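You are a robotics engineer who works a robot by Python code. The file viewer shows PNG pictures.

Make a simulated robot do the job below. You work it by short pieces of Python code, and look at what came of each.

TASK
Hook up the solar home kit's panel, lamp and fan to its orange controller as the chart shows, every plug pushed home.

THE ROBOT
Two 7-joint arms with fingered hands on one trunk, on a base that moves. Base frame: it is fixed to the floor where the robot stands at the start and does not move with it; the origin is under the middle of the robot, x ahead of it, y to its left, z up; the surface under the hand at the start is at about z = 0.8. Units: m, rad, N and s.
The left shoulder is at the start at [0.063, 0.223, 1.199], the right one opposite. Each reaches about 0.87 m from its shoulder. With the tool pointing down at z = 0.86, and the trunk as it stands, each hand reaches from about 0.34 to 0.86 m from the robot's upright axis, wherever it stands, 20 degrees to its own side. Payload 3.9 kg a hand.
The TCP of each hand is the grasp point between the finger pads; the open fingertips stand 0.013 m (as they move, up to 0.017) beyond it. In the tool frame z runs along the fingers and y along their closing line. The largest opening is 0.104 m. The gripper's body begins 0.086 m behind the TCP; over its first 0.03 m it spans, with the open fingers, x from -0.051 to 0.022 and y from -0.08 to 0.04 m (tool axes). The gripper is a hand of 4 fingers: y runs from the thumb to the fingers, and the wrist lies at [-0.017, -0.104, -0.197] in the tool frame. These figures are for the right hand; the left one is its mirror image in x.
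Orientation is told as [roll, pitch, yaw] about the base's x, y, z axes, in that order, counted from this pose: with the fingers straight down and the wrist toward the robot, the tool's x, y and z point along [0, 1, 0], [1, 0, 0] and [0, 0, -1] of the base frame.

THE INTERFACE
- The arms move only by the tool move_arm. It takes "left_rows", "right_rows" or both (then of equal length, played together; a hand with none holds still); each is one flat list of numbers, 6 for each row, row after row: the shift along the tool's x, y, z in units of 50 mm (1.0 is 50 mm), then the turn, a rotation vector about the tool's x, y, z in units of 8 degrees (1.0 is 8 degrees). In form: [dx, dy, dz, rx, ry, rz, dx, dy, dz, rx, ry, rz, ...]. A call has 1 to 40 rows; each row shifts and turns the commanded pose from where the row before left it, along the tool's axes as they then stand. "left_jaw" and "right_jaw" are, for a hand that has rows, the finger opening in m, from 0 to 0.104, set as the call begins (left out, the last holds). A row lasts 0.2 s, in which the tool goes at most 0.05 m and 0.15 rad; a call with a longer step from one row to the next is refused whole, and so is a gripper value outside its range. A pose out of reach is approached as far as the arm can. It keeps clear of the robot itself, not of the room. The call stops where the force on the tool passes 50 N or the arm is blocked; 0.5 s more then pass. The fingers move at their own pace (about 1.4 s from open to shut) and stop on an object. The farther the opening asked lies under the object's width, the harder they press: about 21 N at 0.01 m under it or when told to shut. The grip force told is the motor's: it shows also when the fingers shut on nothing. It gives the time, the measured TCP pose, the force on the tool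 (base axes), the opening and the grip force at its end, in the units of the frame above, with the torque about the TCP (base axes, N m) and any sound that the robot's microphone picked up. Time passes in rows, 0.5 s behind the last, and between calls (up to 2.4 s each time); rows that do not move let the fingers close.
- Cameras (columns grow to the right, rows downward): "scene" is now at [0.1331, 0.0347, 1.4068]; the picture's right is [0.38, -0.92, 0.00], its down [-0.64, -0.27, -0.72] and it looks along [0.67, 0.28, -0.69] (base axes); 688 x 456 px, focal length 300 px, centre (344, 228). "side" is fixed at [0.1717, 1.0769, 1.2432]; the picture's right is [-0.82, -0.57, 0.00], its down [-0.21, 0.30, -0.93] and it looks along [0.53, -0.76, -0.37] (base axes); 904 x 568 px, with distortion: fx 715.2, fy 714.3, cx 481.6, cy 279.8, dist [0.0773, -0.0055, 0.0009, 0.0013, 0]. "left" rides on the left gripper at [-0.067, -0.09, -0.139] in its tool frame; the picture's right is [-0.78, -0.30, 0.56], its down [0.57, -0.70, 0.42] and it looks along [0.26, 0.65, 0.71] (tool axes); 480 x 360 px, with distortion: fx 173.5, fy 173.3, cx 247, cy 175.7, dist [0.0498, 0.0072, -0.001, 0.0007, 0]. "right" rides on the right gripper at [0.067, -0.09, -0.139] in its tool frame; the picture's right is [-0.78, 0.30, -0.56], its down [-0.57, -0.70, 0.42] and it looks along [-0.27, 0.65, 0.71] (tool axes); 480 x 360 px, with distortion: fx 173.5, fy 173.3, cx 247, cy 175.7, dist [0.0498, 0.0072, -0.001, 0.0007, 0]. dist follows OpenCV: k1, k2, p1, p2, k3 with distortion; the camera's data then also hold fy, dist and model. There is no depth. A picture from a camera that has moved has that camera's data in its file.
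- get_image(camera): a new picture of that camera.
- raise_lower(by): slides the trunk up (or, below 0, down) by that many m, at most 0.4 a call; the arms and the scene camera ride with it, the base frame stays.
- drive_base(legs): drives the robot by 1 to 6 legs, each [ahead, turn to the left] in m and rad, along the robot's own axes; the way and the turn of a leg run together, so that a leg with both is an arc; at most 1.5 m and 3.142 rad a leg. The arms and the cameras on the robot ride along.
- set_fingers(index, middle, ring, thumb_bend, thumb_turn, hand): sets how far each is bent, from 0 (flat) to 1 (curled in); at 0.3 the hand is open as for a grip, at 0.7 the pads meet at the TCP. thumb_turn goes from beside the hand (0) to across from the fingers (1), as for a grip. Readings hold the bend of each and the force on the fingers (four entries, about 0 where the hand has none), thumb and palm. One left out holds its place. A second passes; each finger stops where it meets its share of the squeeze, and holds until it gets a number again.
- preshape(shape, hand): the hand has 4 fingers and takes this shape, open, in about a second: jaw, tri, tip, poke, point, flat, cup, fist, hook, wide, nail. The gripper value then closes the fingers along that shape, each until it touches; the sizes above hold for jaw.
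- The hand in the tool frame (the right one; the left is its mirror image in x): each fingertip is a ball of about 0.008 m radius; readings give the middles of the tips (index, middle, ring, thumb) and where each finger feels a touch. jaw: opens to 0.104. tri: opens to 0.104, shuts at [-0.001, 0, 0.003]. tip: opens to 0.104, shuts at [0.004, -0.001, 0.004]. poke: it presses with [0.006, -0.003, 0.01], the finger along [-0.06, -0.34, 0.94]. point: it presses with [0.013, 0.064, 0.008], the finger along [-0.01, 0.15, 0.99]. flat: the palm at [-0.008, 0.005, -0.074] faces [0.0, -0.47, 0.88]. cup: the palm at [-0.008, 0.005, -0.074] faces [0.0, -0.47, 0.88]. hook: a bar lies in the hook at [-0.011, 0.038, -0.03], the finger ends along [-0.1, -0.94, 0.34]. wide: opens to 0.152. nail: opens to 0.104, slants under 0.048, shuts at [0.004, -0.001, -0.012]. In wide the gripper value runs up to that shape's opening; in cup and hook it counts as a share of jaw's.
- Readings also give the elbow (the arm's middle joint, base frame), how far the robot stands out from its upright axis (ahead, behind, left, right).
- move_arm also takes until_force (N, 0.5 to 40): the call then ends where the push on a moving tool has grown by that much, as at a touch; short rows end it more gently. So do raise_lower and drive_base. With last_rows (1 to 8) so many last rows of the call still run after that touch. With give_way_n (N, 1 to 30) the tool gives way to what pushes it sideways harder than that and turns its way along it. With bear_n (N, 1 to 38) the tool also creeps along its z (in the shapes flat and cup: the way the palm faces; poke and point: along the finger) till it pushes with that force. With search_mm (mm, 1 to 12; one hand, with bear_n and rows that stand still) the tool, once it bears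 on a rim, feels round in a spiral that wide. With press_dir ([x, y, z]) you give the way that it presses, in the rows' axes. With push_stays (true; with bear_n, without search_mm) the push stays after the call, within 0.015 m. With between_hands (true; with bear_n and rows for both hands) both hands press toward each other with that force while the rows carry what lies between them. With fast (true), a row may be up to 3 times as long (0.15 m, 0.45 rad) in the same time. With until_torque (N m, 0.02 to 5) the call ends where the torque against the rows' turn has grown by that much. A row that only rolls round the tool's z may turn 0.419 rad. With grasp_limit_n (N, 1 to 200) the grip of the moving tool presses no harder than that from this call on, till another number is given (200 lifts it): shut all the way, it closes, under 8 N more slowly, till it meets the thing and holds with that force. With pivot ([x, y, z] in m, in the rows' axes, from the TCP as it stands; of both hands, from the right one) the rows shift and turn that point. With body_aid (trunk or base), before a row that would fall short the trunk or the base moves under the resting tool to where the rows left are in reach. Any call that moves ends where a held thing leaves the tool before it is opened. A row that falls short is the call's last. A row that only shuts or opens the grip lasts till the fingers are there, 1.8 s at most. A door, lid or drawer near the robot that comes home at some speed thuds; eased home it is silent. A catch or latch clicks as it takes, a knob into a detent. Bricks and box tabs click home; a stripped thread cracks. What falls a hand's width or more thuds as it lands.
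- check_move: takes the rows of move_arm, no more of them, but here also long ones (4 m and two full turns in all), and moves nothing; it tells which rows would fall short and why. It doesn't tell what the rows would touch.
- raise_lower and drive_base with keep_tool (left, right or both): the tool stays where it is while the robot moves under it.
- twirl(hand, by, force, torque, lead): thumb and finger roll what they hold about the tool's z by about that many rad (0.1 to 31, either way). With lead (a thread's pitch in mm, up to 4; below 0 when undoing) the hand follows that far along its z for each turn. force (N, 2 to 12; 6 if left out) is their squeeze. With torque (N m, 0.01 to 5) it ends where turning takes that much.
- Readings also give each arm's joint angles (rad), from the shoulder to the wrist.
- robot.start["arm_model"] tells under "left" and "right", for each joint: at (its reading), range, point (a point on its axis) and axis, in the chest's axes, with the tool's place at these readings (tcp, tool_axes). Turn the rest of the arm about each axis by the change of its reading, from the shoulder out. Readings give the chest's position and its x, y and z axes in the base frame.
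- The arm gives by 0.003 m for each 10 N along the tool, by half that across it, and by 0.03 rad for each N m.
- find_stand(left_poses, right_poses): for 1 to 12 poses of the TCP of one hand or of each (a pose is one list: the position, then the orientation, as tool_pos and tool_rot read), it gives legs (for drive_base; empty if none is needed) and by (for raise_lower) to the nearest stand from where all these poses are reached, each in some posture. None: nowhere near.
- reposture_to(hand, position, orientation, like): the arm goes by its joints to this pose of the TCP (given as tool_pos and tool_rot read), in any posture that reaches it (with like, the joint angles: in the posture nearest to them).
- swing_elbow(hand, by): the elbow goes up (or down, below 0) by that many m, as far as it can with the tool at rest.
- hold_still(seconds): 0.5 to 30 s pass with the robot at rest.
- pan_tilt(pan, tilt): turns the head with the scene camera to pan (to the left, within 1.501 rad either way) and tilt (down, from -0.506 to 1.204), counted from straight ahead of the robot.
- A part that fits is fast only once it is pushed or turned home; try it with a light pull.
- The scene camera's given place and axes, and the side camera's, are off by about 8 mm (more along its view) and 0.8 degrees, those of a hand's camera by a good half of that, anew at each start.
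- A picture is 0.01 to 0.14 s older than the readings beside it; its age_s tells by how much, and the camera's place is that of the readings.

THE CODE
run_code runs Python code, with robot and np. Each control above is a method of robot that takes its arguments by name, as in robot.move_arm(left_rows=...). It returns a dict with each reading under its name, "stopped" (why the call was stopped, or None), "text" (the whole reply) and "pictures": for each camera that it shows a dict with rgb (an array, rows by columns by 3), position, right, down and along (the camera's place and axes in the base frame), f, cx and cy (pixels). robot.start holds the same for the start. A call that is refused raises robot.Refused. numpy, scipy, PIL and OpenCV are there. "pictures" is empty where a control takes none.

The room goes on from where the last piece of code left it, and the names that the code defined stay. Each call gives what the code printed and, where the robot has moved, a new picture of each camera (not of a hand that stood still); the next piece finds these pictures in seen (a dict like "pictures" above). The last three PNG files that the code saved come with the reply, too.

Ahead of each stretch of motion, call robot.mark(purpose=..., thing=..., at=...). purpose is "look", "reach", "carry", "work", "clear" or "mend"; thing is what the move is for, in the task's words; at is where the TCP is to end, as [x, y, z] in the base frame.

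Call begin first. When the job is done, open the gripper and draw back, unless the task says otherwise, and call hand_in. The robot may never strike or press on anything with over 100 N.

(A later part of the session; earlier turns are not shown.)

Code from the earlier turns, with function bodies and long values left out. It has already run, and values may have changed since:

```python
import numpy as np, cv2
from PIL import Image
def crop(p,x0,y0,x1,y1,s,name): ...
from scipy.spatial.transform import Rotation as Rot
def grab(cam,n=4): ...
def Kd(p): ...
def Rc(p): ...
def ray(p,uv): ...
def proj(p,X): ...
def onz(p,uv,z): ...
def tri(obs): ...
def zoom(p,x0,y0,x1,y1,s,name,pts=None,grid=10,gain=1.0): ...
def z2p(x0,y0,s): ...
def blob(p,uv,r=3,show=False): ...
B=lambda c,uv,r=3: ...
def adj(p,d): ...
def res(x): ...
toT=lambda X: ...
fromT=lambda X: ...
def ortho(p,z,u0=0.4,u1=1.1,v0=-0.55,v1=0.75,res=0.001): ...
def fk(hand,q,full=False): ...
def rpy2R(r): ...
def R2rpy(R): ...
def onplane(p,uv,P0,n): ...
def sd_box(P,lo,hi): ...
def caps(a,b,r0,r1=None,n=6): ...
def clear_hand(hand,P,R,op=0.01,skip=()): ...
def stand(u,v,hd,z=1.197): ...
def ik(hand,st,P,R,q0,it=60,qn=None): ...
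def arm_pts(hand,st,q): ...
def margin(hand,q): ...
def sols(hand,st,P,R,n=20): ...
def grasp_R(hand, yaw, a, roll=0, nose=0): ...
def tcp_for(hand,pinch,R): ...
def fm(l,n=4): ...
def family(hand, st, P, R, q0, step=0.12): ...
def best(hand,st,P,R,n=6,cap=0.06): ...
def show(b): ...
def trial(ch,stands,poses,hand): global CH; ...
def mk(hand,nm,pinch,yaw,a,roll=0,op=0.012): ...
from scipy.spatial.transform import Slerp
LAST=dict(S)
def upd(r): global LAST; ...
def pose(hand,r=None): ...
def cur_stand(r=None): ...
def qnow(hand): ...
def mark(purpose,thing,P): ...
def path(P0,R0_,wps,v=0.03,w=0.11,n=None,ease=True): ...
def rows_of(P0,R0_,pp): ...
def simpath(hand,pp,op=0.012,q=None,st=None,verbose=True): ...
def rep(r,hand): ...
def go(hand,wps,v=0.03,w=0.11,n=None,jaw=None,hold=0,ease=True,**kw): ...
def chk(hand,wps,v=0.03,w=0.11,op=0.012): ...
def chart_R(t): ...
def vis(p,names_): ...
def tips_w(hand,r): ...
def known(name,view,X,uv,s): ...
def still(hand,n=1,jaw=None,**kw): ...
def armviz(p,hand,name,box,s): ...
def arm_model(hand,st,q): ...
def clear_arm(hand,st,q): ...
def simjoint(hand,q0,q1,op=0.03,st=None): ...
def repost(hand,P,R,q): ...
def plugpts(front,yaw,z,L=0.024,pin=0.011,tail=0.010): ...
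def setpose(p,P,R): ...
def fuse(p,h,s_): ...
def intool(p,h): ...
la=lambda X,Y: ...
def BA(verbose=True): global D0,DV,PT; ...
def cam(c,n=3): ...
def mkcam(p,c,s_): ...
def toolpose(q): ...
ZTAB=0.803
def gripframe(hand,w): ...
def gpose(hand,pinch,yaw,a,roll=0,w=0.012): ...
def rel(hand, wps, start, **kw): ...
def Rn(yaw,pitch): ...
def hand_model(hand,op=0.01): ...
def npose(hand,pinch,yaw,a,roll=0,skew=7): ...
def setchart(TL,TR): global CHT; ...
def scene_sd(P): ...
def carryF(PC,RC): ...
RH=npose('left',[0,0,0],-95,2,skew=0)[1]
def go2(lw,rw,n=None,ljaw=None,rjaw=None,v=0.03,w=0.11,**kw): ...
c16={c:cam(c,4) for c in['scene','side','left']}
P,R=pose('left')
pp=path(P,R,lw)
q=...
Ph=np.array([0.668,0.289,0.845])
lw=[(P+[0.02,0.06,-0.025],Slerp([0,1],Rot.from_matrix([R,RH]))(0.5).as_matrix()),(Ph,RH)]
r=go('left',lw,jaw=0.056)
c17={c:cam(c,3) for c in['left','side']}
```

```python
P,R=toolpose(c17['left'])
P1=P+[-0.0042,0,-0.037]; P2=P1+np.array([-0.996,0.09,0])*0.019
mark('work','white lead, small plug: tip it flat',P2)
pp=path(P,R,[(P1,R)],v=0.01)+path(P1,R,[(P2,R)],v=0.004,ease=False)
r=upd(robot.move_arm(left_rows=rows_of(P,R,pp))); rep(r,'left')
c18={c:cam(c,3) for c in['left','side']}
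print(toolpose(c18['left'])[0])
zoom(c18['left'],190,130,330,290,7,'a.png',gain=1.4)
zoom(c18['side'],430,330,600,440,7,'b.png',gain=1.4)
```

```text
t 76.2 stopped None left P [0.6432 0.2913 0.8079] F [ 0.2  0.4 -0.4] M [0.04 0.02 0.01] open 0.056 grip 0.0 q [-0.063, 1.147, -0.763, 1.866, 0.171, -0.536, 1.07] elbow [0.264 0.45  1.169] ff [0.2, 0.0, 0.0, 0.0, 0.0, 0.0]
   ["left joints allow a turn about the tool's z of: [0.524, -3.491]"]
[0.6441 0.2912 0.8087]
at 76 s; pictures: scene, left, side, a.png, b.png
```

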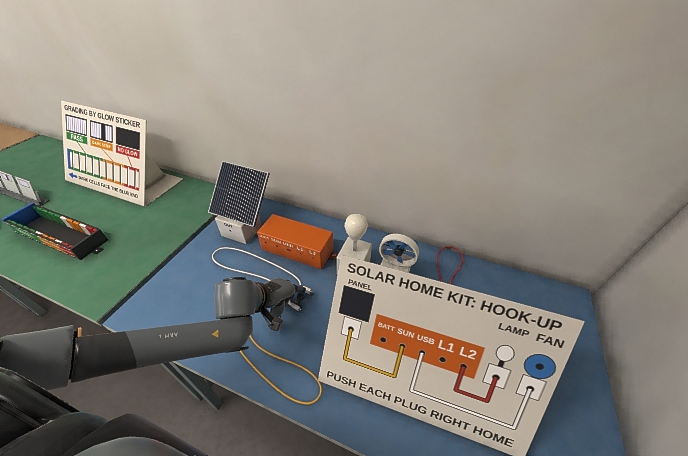

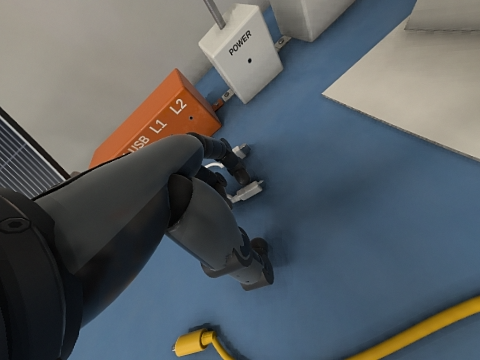

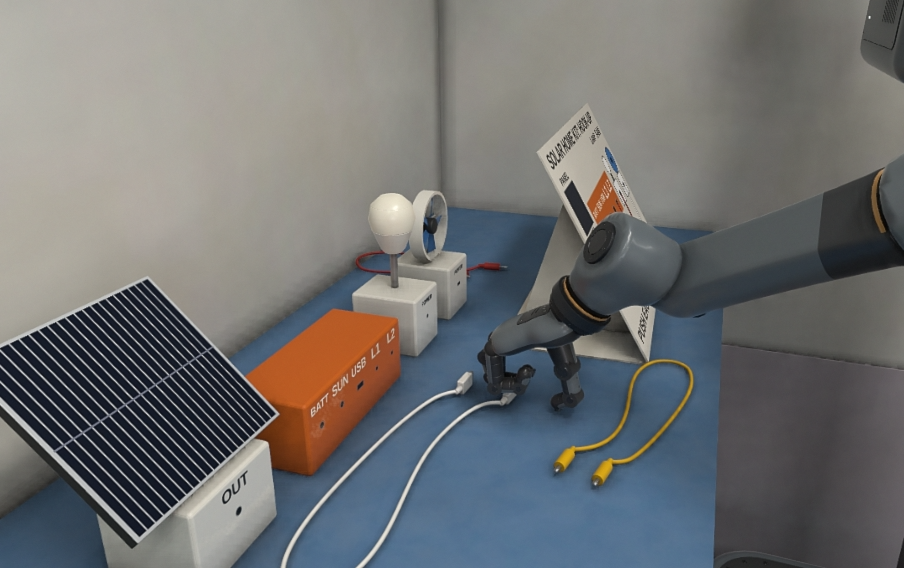

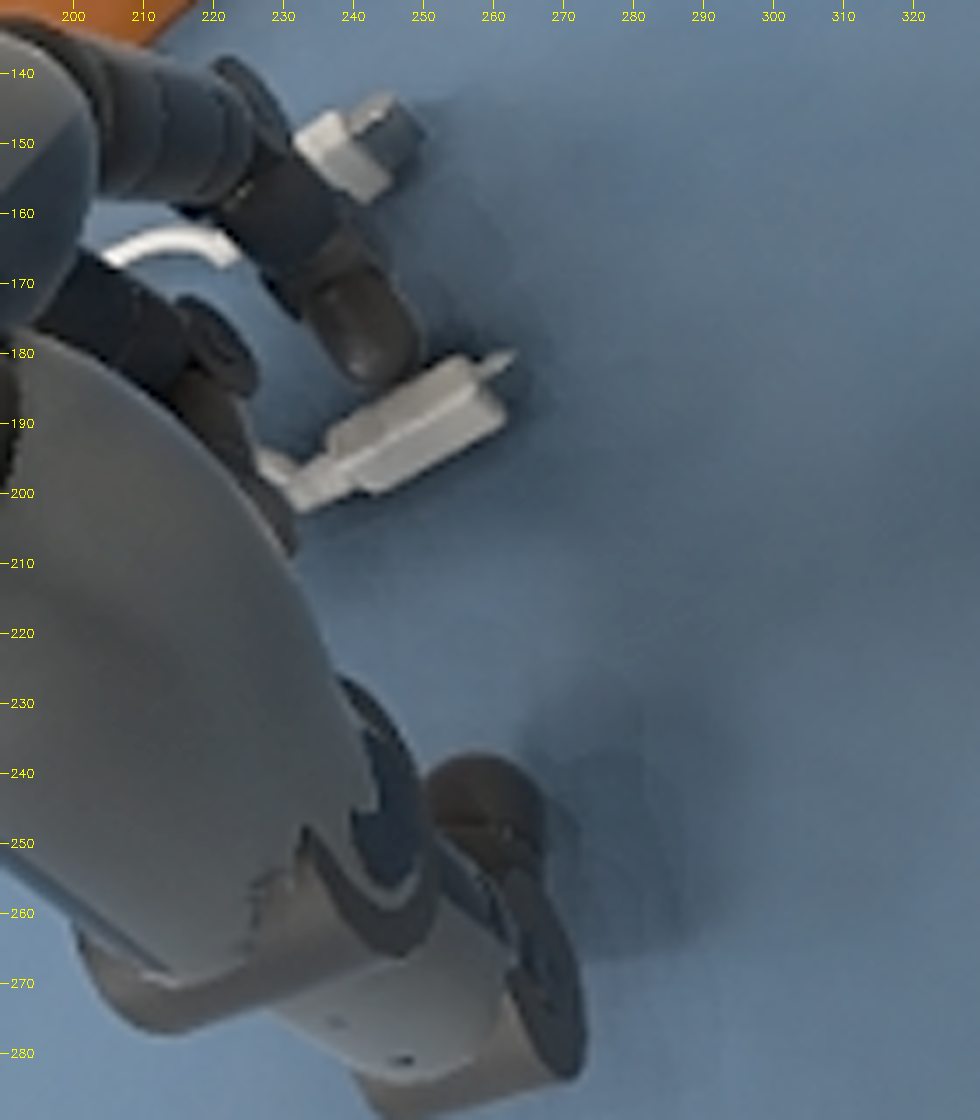

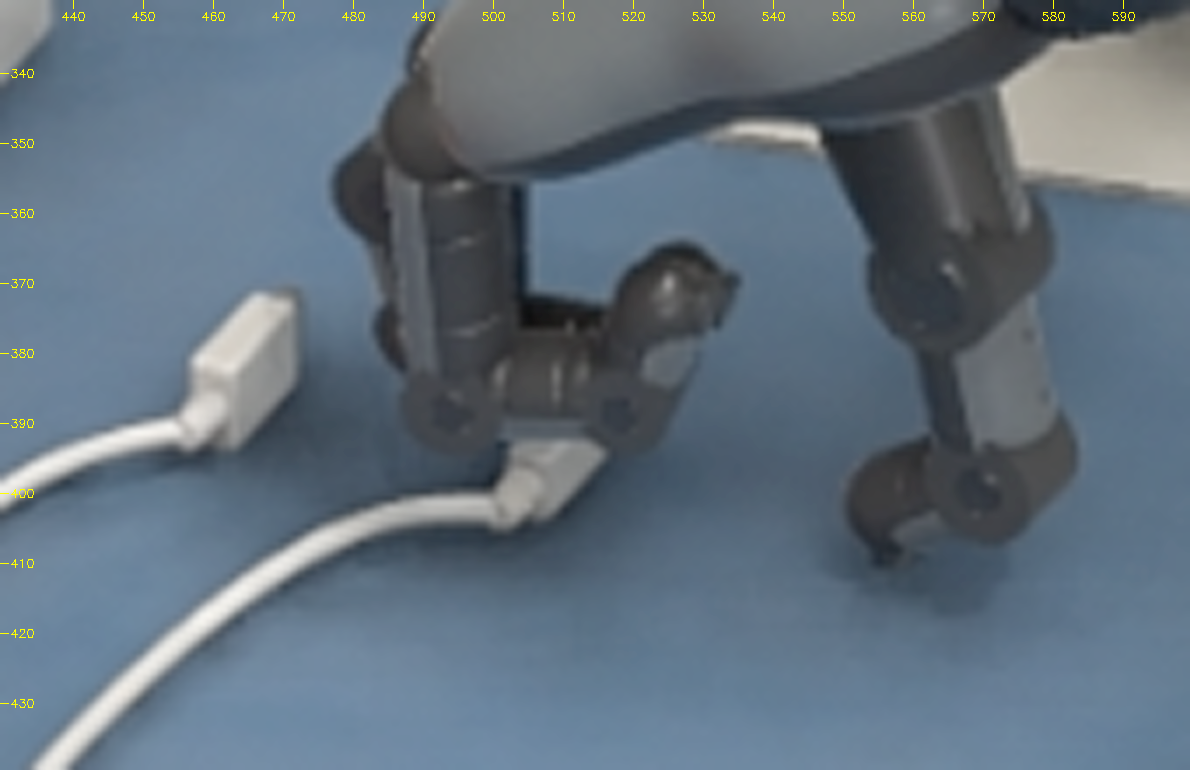

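```python
f=z2p(190,130,7)
E=np.array([toT(onz(c18['left'],f(*xy),ZTAB+0.012)) for xy in[(326,432),(339,459),(463,353),(478,381)]]); print(E)
Cc=E.mean(0); d=(E[2]+E[3]-E[0]-E[1]); yawC=np.degrees(np.arctan2(d[1],d[0])); print(Cc,yawC)
print(toT(onz(c18['left'],f(507,424),ZTAB)),toT(onz(c18['left'],f(378,494),ZTAB)))
P,R=toolpose(c18['left'])
R2=Rot.from_rotvec(np.radians(4)*np.array([-np.cos(np.radians(yawC)),-np.sin(np.radians(yawC)),0])).as_matrix()@npose('left',[0,0,0],yawC,2,skew=0)[1]
I=np.array([-0.012,0.055,0.003]); print('thumb above index by',(R2@(np.array([0,-0.058,0.002])-I))[2])
T=np.array([Cc[0],Cc[1],ZTAB+0.012+0.008+0.007])-R2@I
mark('work','white lead, small plug: roll it flat',T)
r=rel('left',[(P+[0.001,0,0.012],R),(T+[0,0,0.004],R2),(T,R2)],(P,R),v=0.008,jaw=0.094,hold=1); print(r['left_fingertips'])
c19={c:cam(c,3) for c in['left','side']}
Pt,Rt_=toolpose(c19['left']); print('index ball',Pt+Rt_@np.array(r['left_fingertips'][0]))
zoom(c19['left'],210,130,300,220,10,'a.png',gain=1.4,pts=proj(c19['left']['tool'],np.array(LAST['left_fingertips'])[[0]]))
zoom(c19['side'],450,330,600,440,7,'b.png',gain=1.4,pts=proj(c19['side'],tips_w('left',LAST)[[0,3]]))
```

```text
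[[0.6712 0.2918 0.815 ]
 [0.6654 0.2917 0.815 ]
 [0.6667 0.2672 0.815 ]
 [0.6609 0.2674 0.815 ]]
[0.6661 0.2795 0.815 ] -100.37711139613339
[0.6604 0.2695 0.803 ] [0.6648 0.2929 0.803 ]
thumb above index by 0.008461664094888929
t 78.3 stopped None left P [0.6135 0.3015 0.8359] F [-0.4  0.2  0. ] M [0.02 0.   0.02] open 0.0905 grip 0.0 q [-0.038, 1.379, -0.826, 2.012, 0.337, -0.489, 1.011] elbow [0.271 0.476 1.228] ff [0.0, 0.1, 0.0, 0.0, 0.0, 0.0]
   ["left joints allow a turn about the tool's z of: [0.349, -1.92]"]
[[-0.0123, 0.0527, 0.0045], [0.0115, -0.0036, -0.0456], [0.0297, -0.0062, -0.0543], [0.0001, -0.0561, 0.0016]]
index ball [0.6635 0.2795 0.8289]
at 78 s; pictures: scene, left, side, a.png, b.png
```

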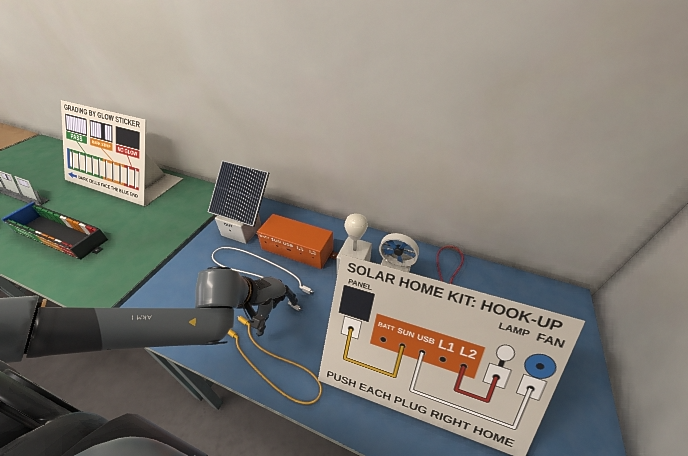

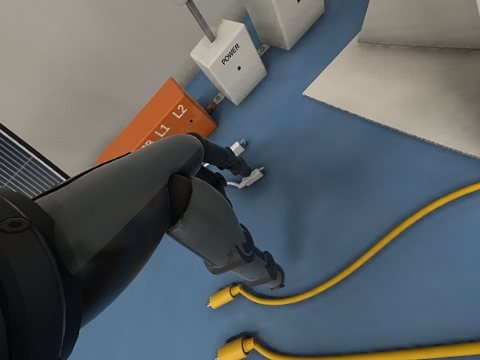

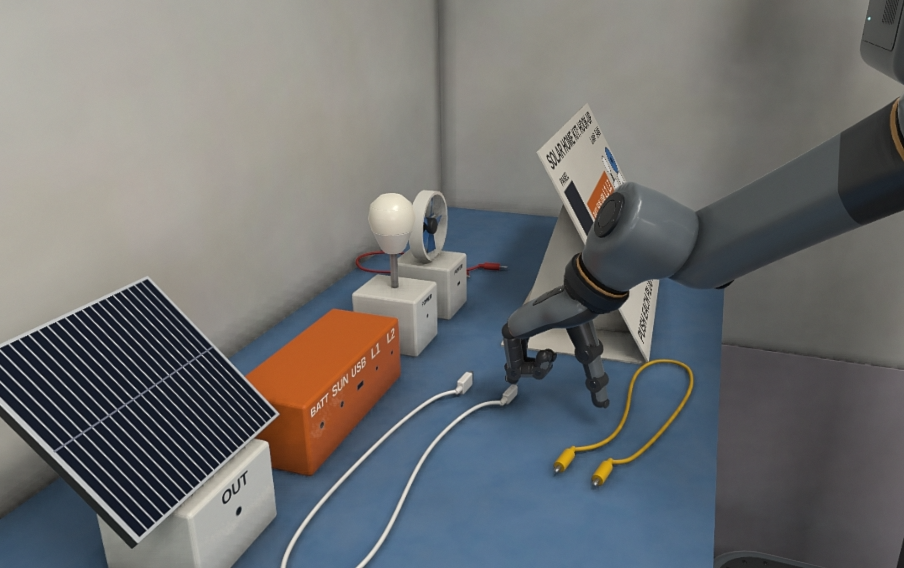

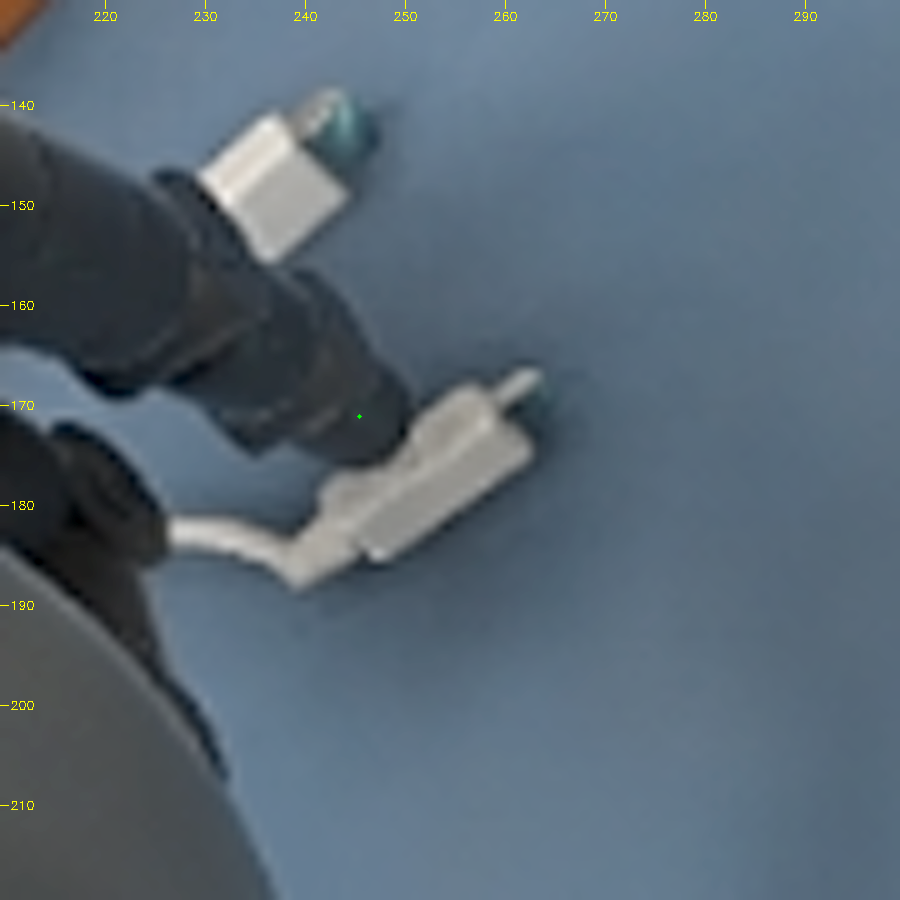

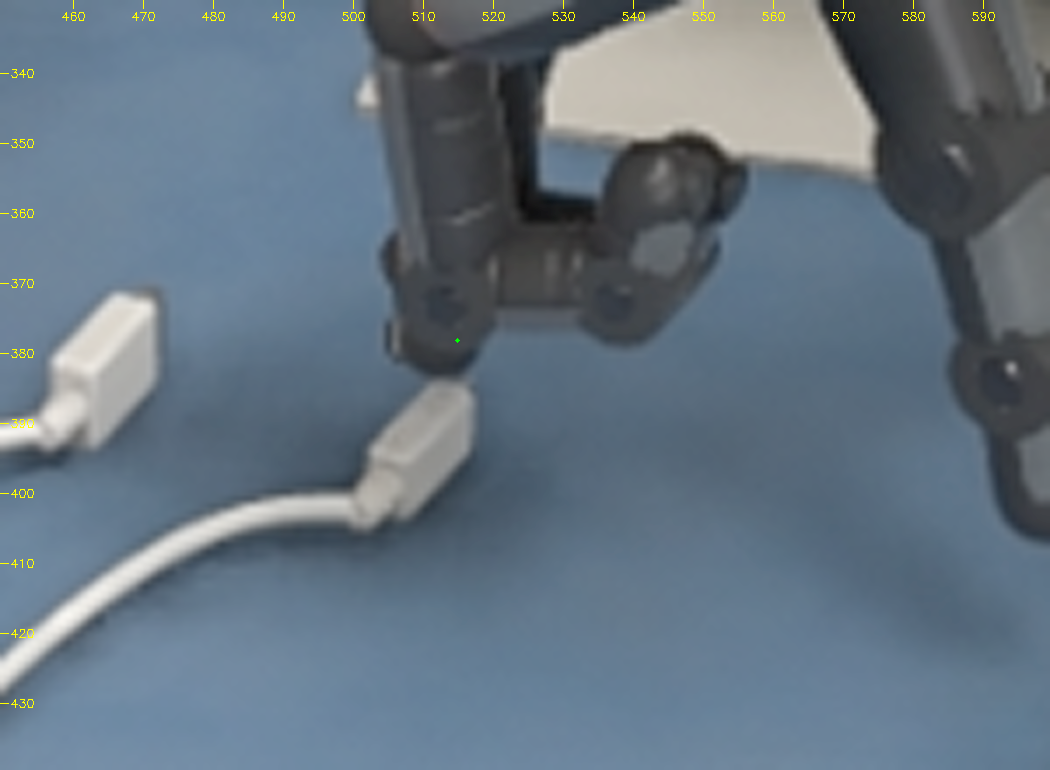

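```python
fs=z2p(450,330,7); fl=z2p(210,130,10)
Bt,e=tri([(c19['side'],fs(440,334)),(c19['left'],fl(358,403))]); Bt=toT(Bt); print('ball',Bt,e)
Ct=toT(onz(c19['side'],fs(421,421),ZTAB+0.012)); print('top',Ct, toT(onz(c19['left'],fl(405,458),ZTAB+0.012)))
nrm=np.array([np.sin(np.radians(yawC)),-np.cos(np.radians(yawC)),0]); print('toward robot',nrm)
def rollarc(H,Tk,n=10,s0=None,rb=0.0075):
    # ball centre relative to its start, as the plug turns about its bottom edge
    s0=Tk/2 if s0 is None else s0; out=[]
    for th in np.linspace(0,np.pi/2,n+1):
        s=min(s0+rb*th,Tk); ph=min(th,(Tk-s0)/rb)
        c=np.array([-s*np.cos(th)+H*np.sin(th),s*np.sin(th)+H*np.cos(th)])+rb*np.array([np.sin(ph),np.cos(ph)]); out.append(c)
    return np.array(out[1:])-out[0]
arc=rollarc(0.012,0.0065); print(arc)
P,R=toolpose(c19['left'])
lat=(Ct-Bt)@nrm; print('lateral',lat)
r=rel('left',[(P+nrm*lat+[0,0,-0.003],R),(P+nrm*lat+[0,0,-0.011],R)],(P,R),v=0.0015,ease=False,until_force=1.0)
```

```text
ball [0.6657 0.2787 0.8281] [3.032475844450404e-05, 3.0324758444632503e-05]
top [0.6669 0.2851 0.815 ] [0.6651 0.2804 0.815 ]
toward robot [-0.9836  0.1801  0.    ]
[[ 0.0019  0.0005]
 [ 0.0039  0.0008]
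 [ 0.0061  0.0009]
 [ 0.0082  0.0008]
 [ 0.0103  0.0004]
 [ 0.0123 -0.0004]
 [ 0.0141 -0.0015]
 [ 0.0158 -0.0028]
 [ 0.0172 -0.0044]
 [ 0.0184 -0.0062]]
lateral -3.5907519090361576e-06
t 80.5 stopped stopped in row 8 (left hand): the force on the tool changed by as much as was asked; the commanded pose now lies on the row's line, as far along as the tool got left P [0.6138 0.3022 0.8282] F [-0.1 -0.9  0.9] M [ 0.   -0.03 -0.02] open 0.0905 grip 0.0 q [-0.04, 1.351, -0.831, 1.986, 0.321, -0.483, 1.005] elbow [0.266 0.473 1.221] ff [0.6, 0.0, 0.0, 0.0, 0.0, 0.1]
   ['left_touch: [[-0.0109, 0.0544, 0.0118], -, -, -]', "left joints allow a turn about the tool's z of: [0.349, -2.443]"]
at 81 s; pictures: scene, left, side
```

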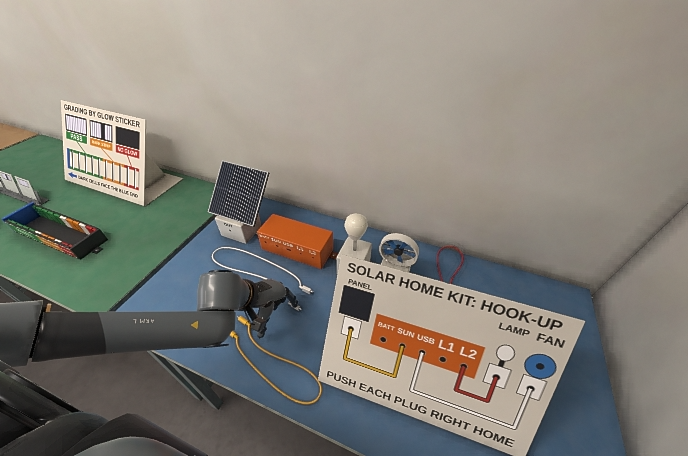

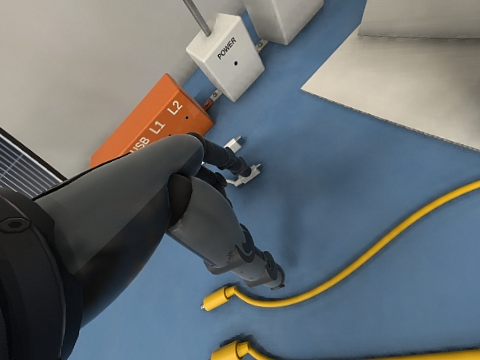

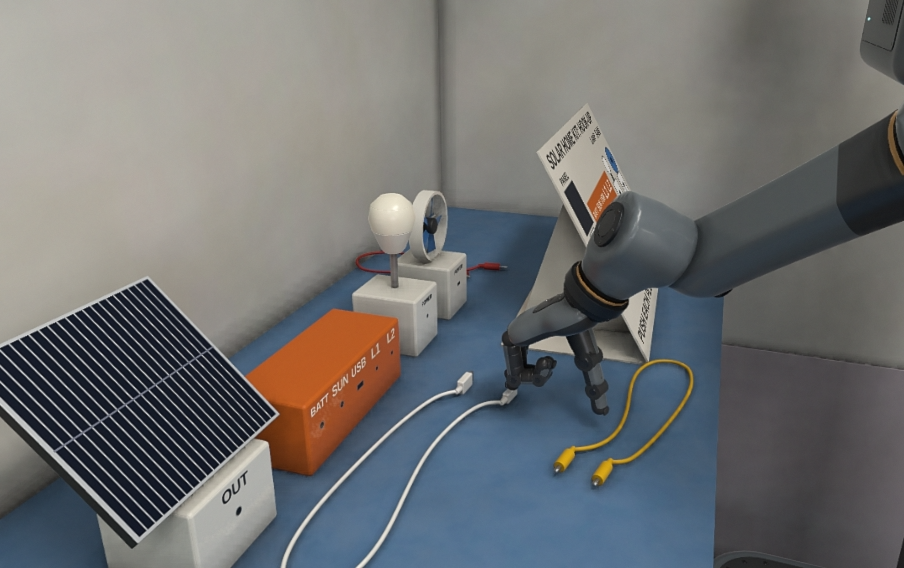

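```python
P,R=pose('left')
pp=[(P+[0,0,-0.0006],R)]+[(P+nrm*a_[0]+[0,0,a_[1]-0.0006],R) for a_ in arc]
mark('work','white lead, small plug: roll it flat',pp[-1][0])
r=upd(robot.move_arm(left_rows=rows_of(P,R,pp))); rep(r,'left')
c20={c:cam(c,3) for c in['left','side']}
zoom(c20['left'],200,130,290,220,10,'a.png',gain=1.4)
zoom(c20['side'],450,330,600,440,7,'b.png',gain=1.4)
```

```text
t 83.1 stopped None left P [0.5964 0.3053 0.821 ] F [-0.1 -0.4 -1.1] M [-0.01 -0.02 -0.02] open 0.0905 grip 0.0 q [-0.117, 1.351, -0.798, 1.993, 0.257, -0.461, 1.033] elbow [0.252 0.474 1.222] ff [0.1, 0.0, 0.1, 0.0, 0.0, 0.1]
   ["left joints allow a turn about the tool's z of: [0.349, -2.443]"]
at 83 s; pictures: scene, left, side, a.png, b.png
```

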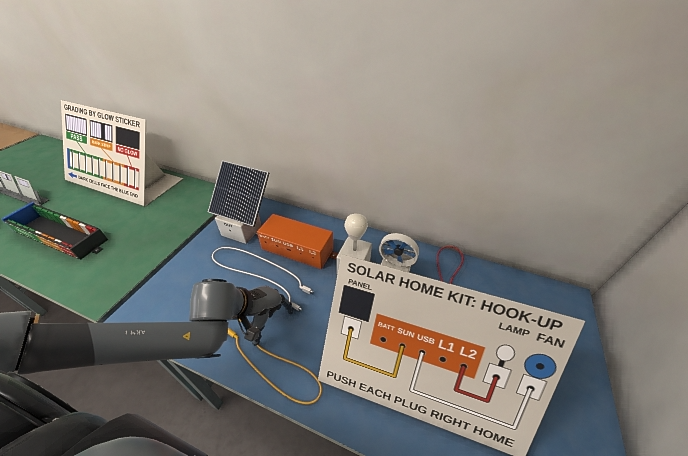

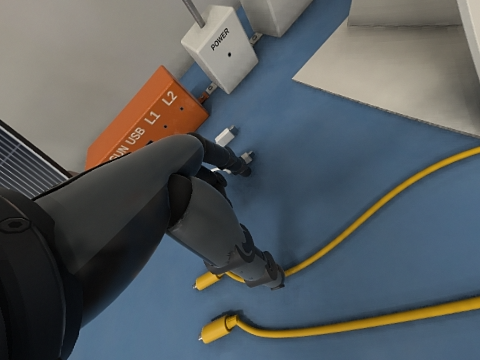

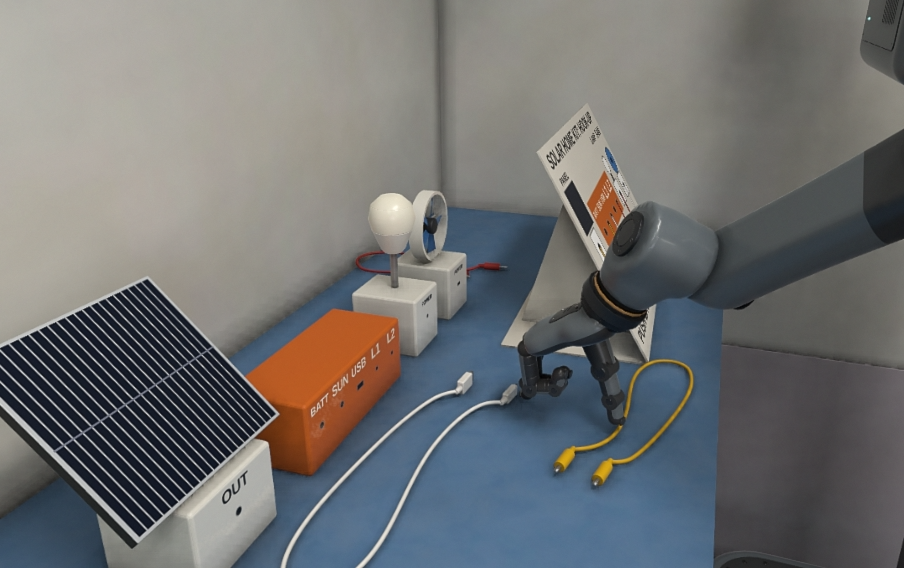

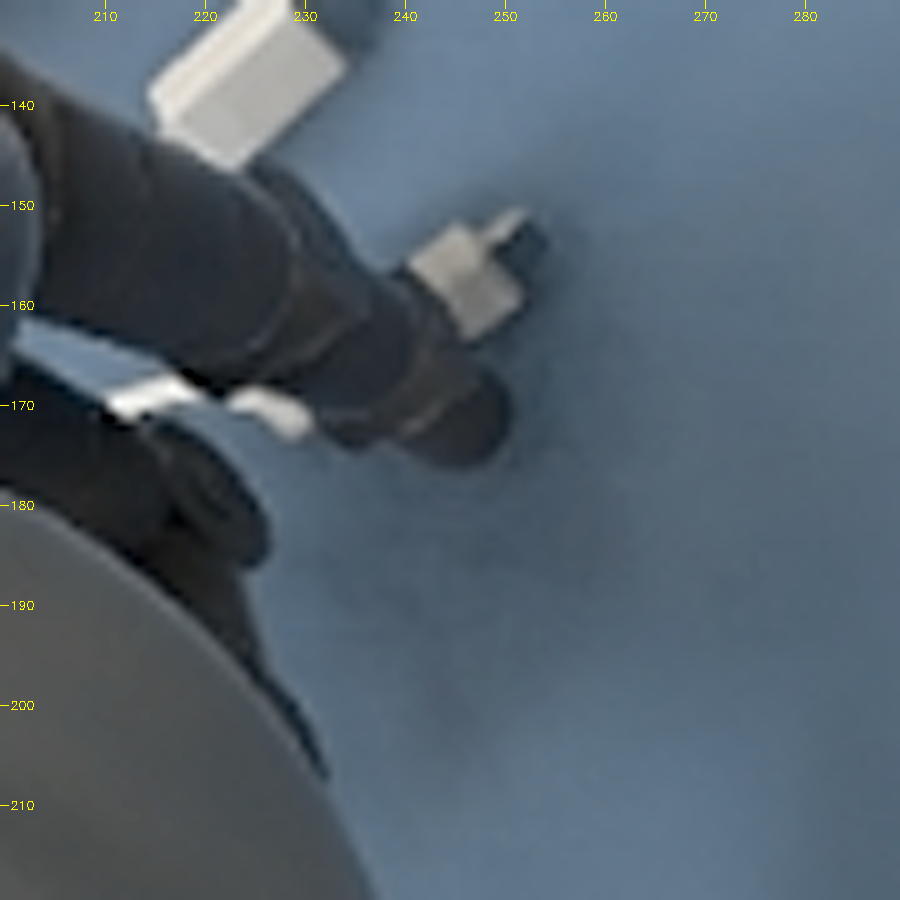

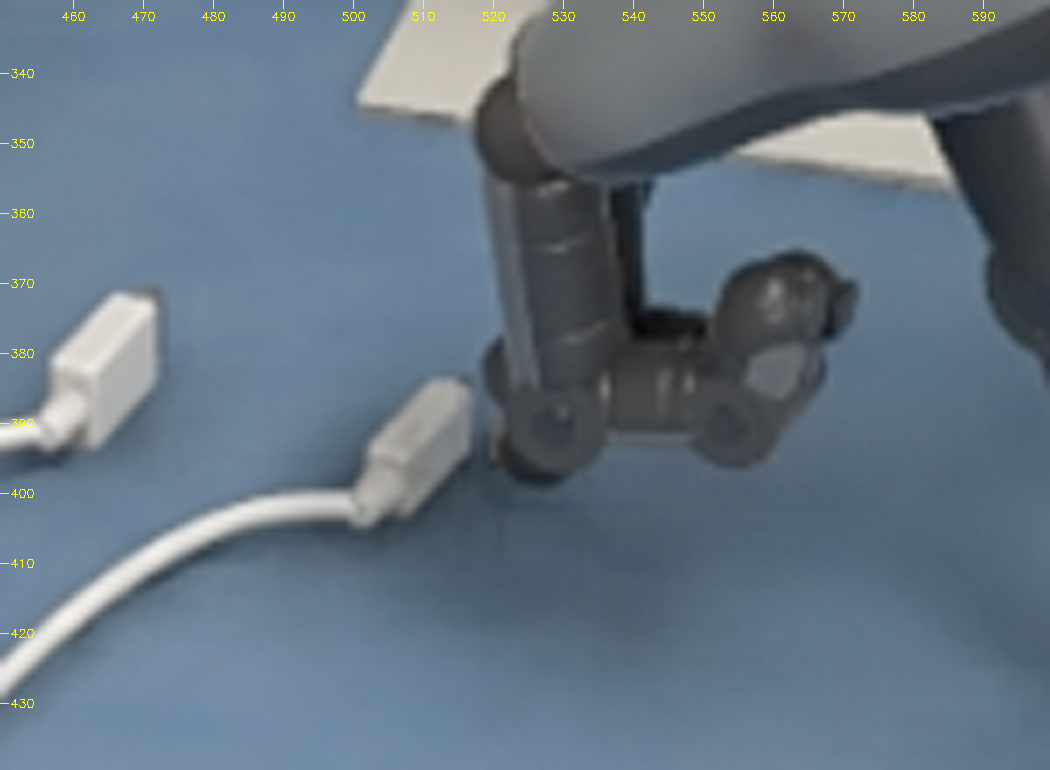

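```python
P,R=pose('left'); Ptop=P-nrm*arc[-1][0]+[0,0,-arc[-1][1]+0.0006]
mark('mend','white lead, small plug: roll it flat',Ptop)
r=go('left',[(P+[0,0,0.010],R),(Ptop+[0,0,0.004],R),(Ptop+[0,0,-0.0005],R)],v=0.006,ease=False)
P,R=pose('left')
pp=[(P,R)]*2+[(P+nrm*0.001*k,R) for k in range(1,11)]
r=upd(robot.move_arm(left_rows=rows_of(P,R,pp),bear_n=2)); rep(r,'left')
c21={c:cam(c,3) for c in['left','side']}
zoom(c21['left'],200,130,290,220,10,'a.png',gain=1.4)
zoom(c21['side'],450,330,600,440,7,'b.png',gain=1.4)
```

```text
t 84.5 stopped None left P [0.6147 0.3023 0.8281] F [ 0.3 -0.1  0.9] M [-0.04 -0.03  0.01] open 0.0904 grip 0.0 q [-0.044, 1.347, -0.826, 1.984, 0.325, -0.483, 0.998] elbow [0.268 0.473 1.222] ff [1.2, 0.0, 0.1, 0.1, 0.1, 0.0]
   ['left_touch: [[-0.0113, 0.0538, 0.012], -, -, -]', "left joints allow a turn about the tool's z of: [0.349, -2.443]"]
t 87.1 stopped None left P [0.6056 0.3033 0.8256] F [-0.3 -0.  -0.2] M [-0.02  0.01 -0.01] open 0.0922 grip 0.1 q [-0.087, 1.354, -0.806, 1.997, 0.291, -0.473, 1.016] elbow [0.262 0.474 1.219] ff [0.0, 0.0, 0.1, 0.1, 0.0, 0.0]
   ["left joints allow a turn about the tool's z of: [0.349, -2.443]"]
at 87 s; pictures: scene, left, side, a.png, b.png
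```

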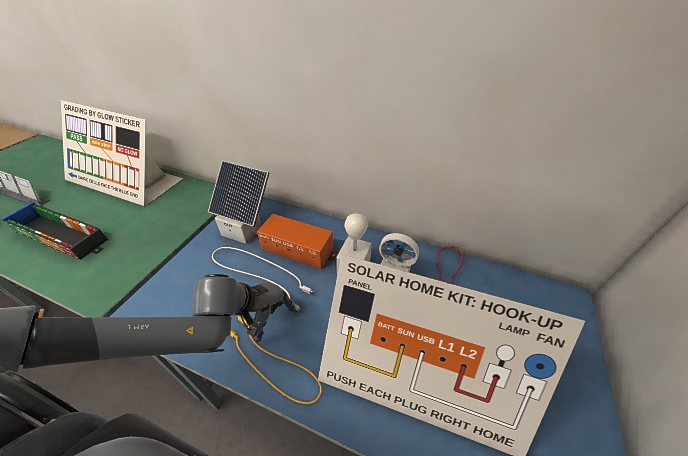

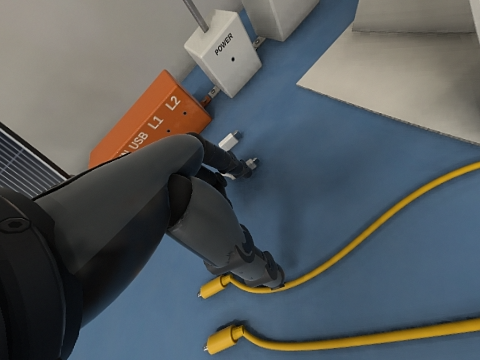

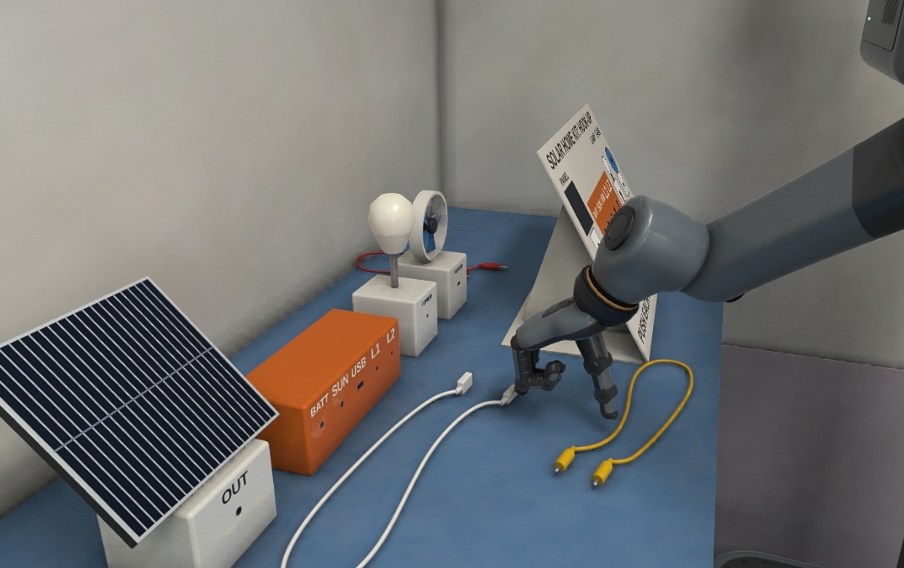

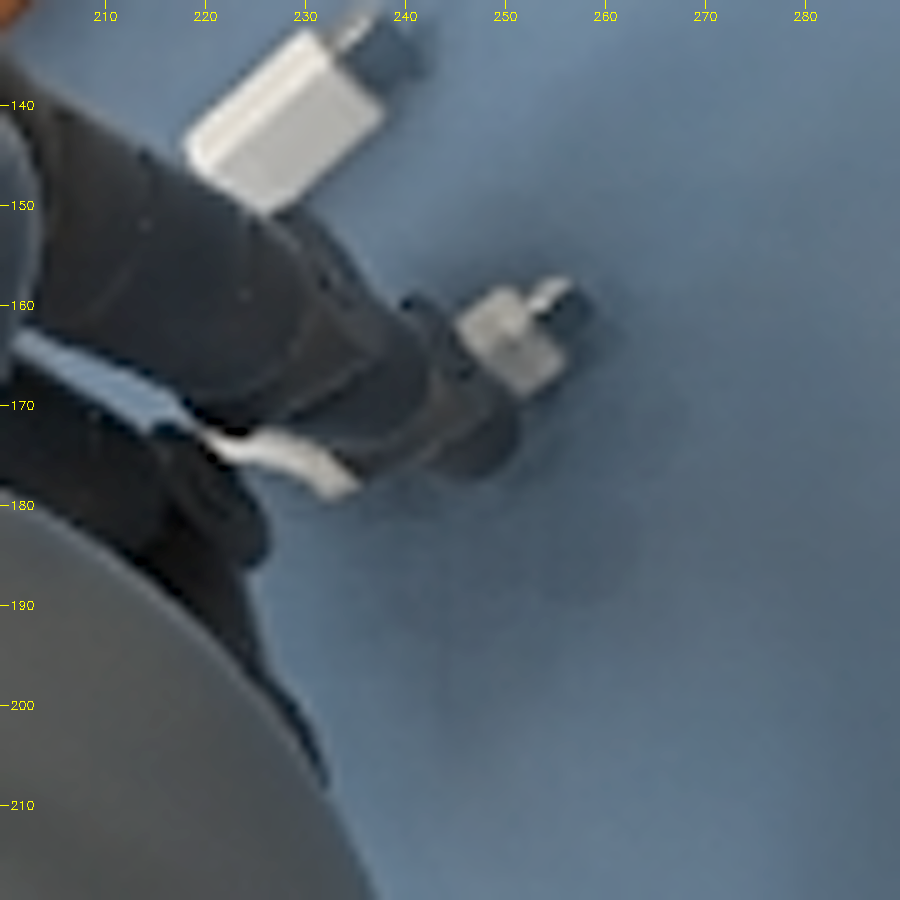

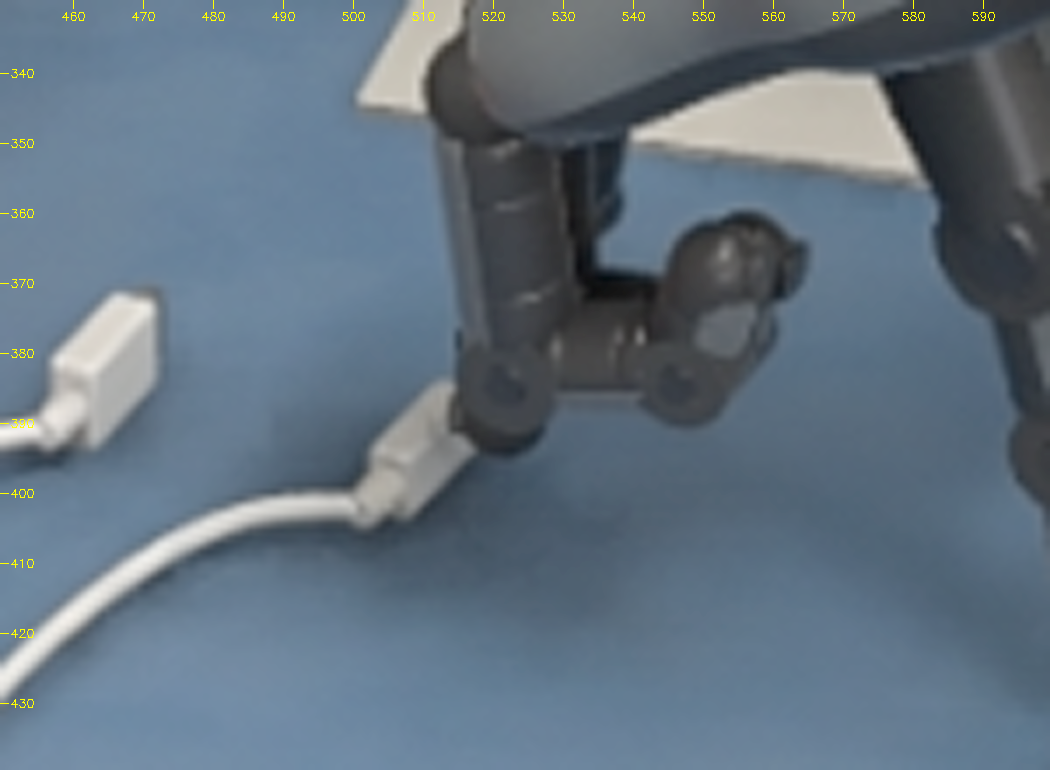

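```python
ZTAB=0.801
print(LAST['left_fingertips'])
P,R=toolpose(c21['left']); Ib=np.array([-0.0123,0.0530,0.0042]); B0=P+R@Ib; print('ball',B0)
f=z2p(450,330,7)
e1=toT(onz(c21['side'],f(405,520),ZTAB)); e2=toT(onz(c19['side'],f(475,447),ZTAB)); print('near bottom edge',e1,e2)
f=z2p(210,130,10); e3=toT(onz(c19['left'],f(378,562),ZTAB)); e4=toT(onz(c19['left'],f(535,450),ZTAB)); print(e3,e4)
piv=(e3+e4)/2; d=e4-e3; yawC=np.degrees(np.arctan2(d[1],d[0])); print(piv,yawC)
nrm=np.array([np.sin(np.radians(yawC)),-np.cos(np.radians(yawC)),0])
def sweep(piv,nrm,th,Tk=0.0065,h0=0.0095,rb=0.0075):
    th=np.radians(th); x=-(Tk+rb)*np.cos(th)+h0*np.sin(th); z=(Tk+rb)*np.sin(th)+h0*np.cos(th)
    return piv+nrm*x+[0,0,z]
S0=sweep(piv,nrm,0)-nrm*0.003
off=-R@Ib
pp=path(P,R,[(P+[0,0,0.007],R),(S0+off+[0,0,0.014],R),(S0+off,R)],v=0.006,ease=False)+[(sweep(piv,nrm,t)+off,R) for t in np.arange(0,56,7.85)]
mark('mend','white lead, small plug: tip it flat',pp[-1][0])
r=upd(robot.move_arm(left_rows=rows_of(P,R,pp))); rep(r,'left')
c22={c:cam(c,3) for c in['left','side']}
zoom(c22['left'],200,130,290,220,10,'a.png',gain=1.4)
zoom(c22['side'],450,330,600,440,7,'b.png',gain=1.4)
```

```text
[[-0.012, 0.0517, 0.0054], [0.0115, -0.0036, -0.0456], [0.0297, -0.0062, -0.0543], [0.0001, -0.0561, 0.0016]]
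ball [0.6549 0.2818 0.8182]
near bottom edge [0.667  0.2934 0.801 ] [0.6622 0.2674 0.801 ]
[0.6667 0.294  0.801 ] [0.6623 0.2685 0.801 ]
[0.6645 0.2812 0.801 ] -99.76820754835784
t 90.6 stopped None left P [0.6139 0.3023 0.8261] F [-0.1 -0.7 -0.4] M [-0.   -0.01 -0.02] open 0.0922 grip 0.2 q [-0.052, 1.339, -0.819, 1.979, 0.326, -0.485, 0.988] elbow [0.268 0.475 1.219] ff [0.1, 0.0, 0.1, 0.0, 0.0, 0.0]
   ["left joints allow a turn about the tool's z of: [0.349, -2.443]"]
at 91 s; pictures: scene, left, side, a.png, b.png
```

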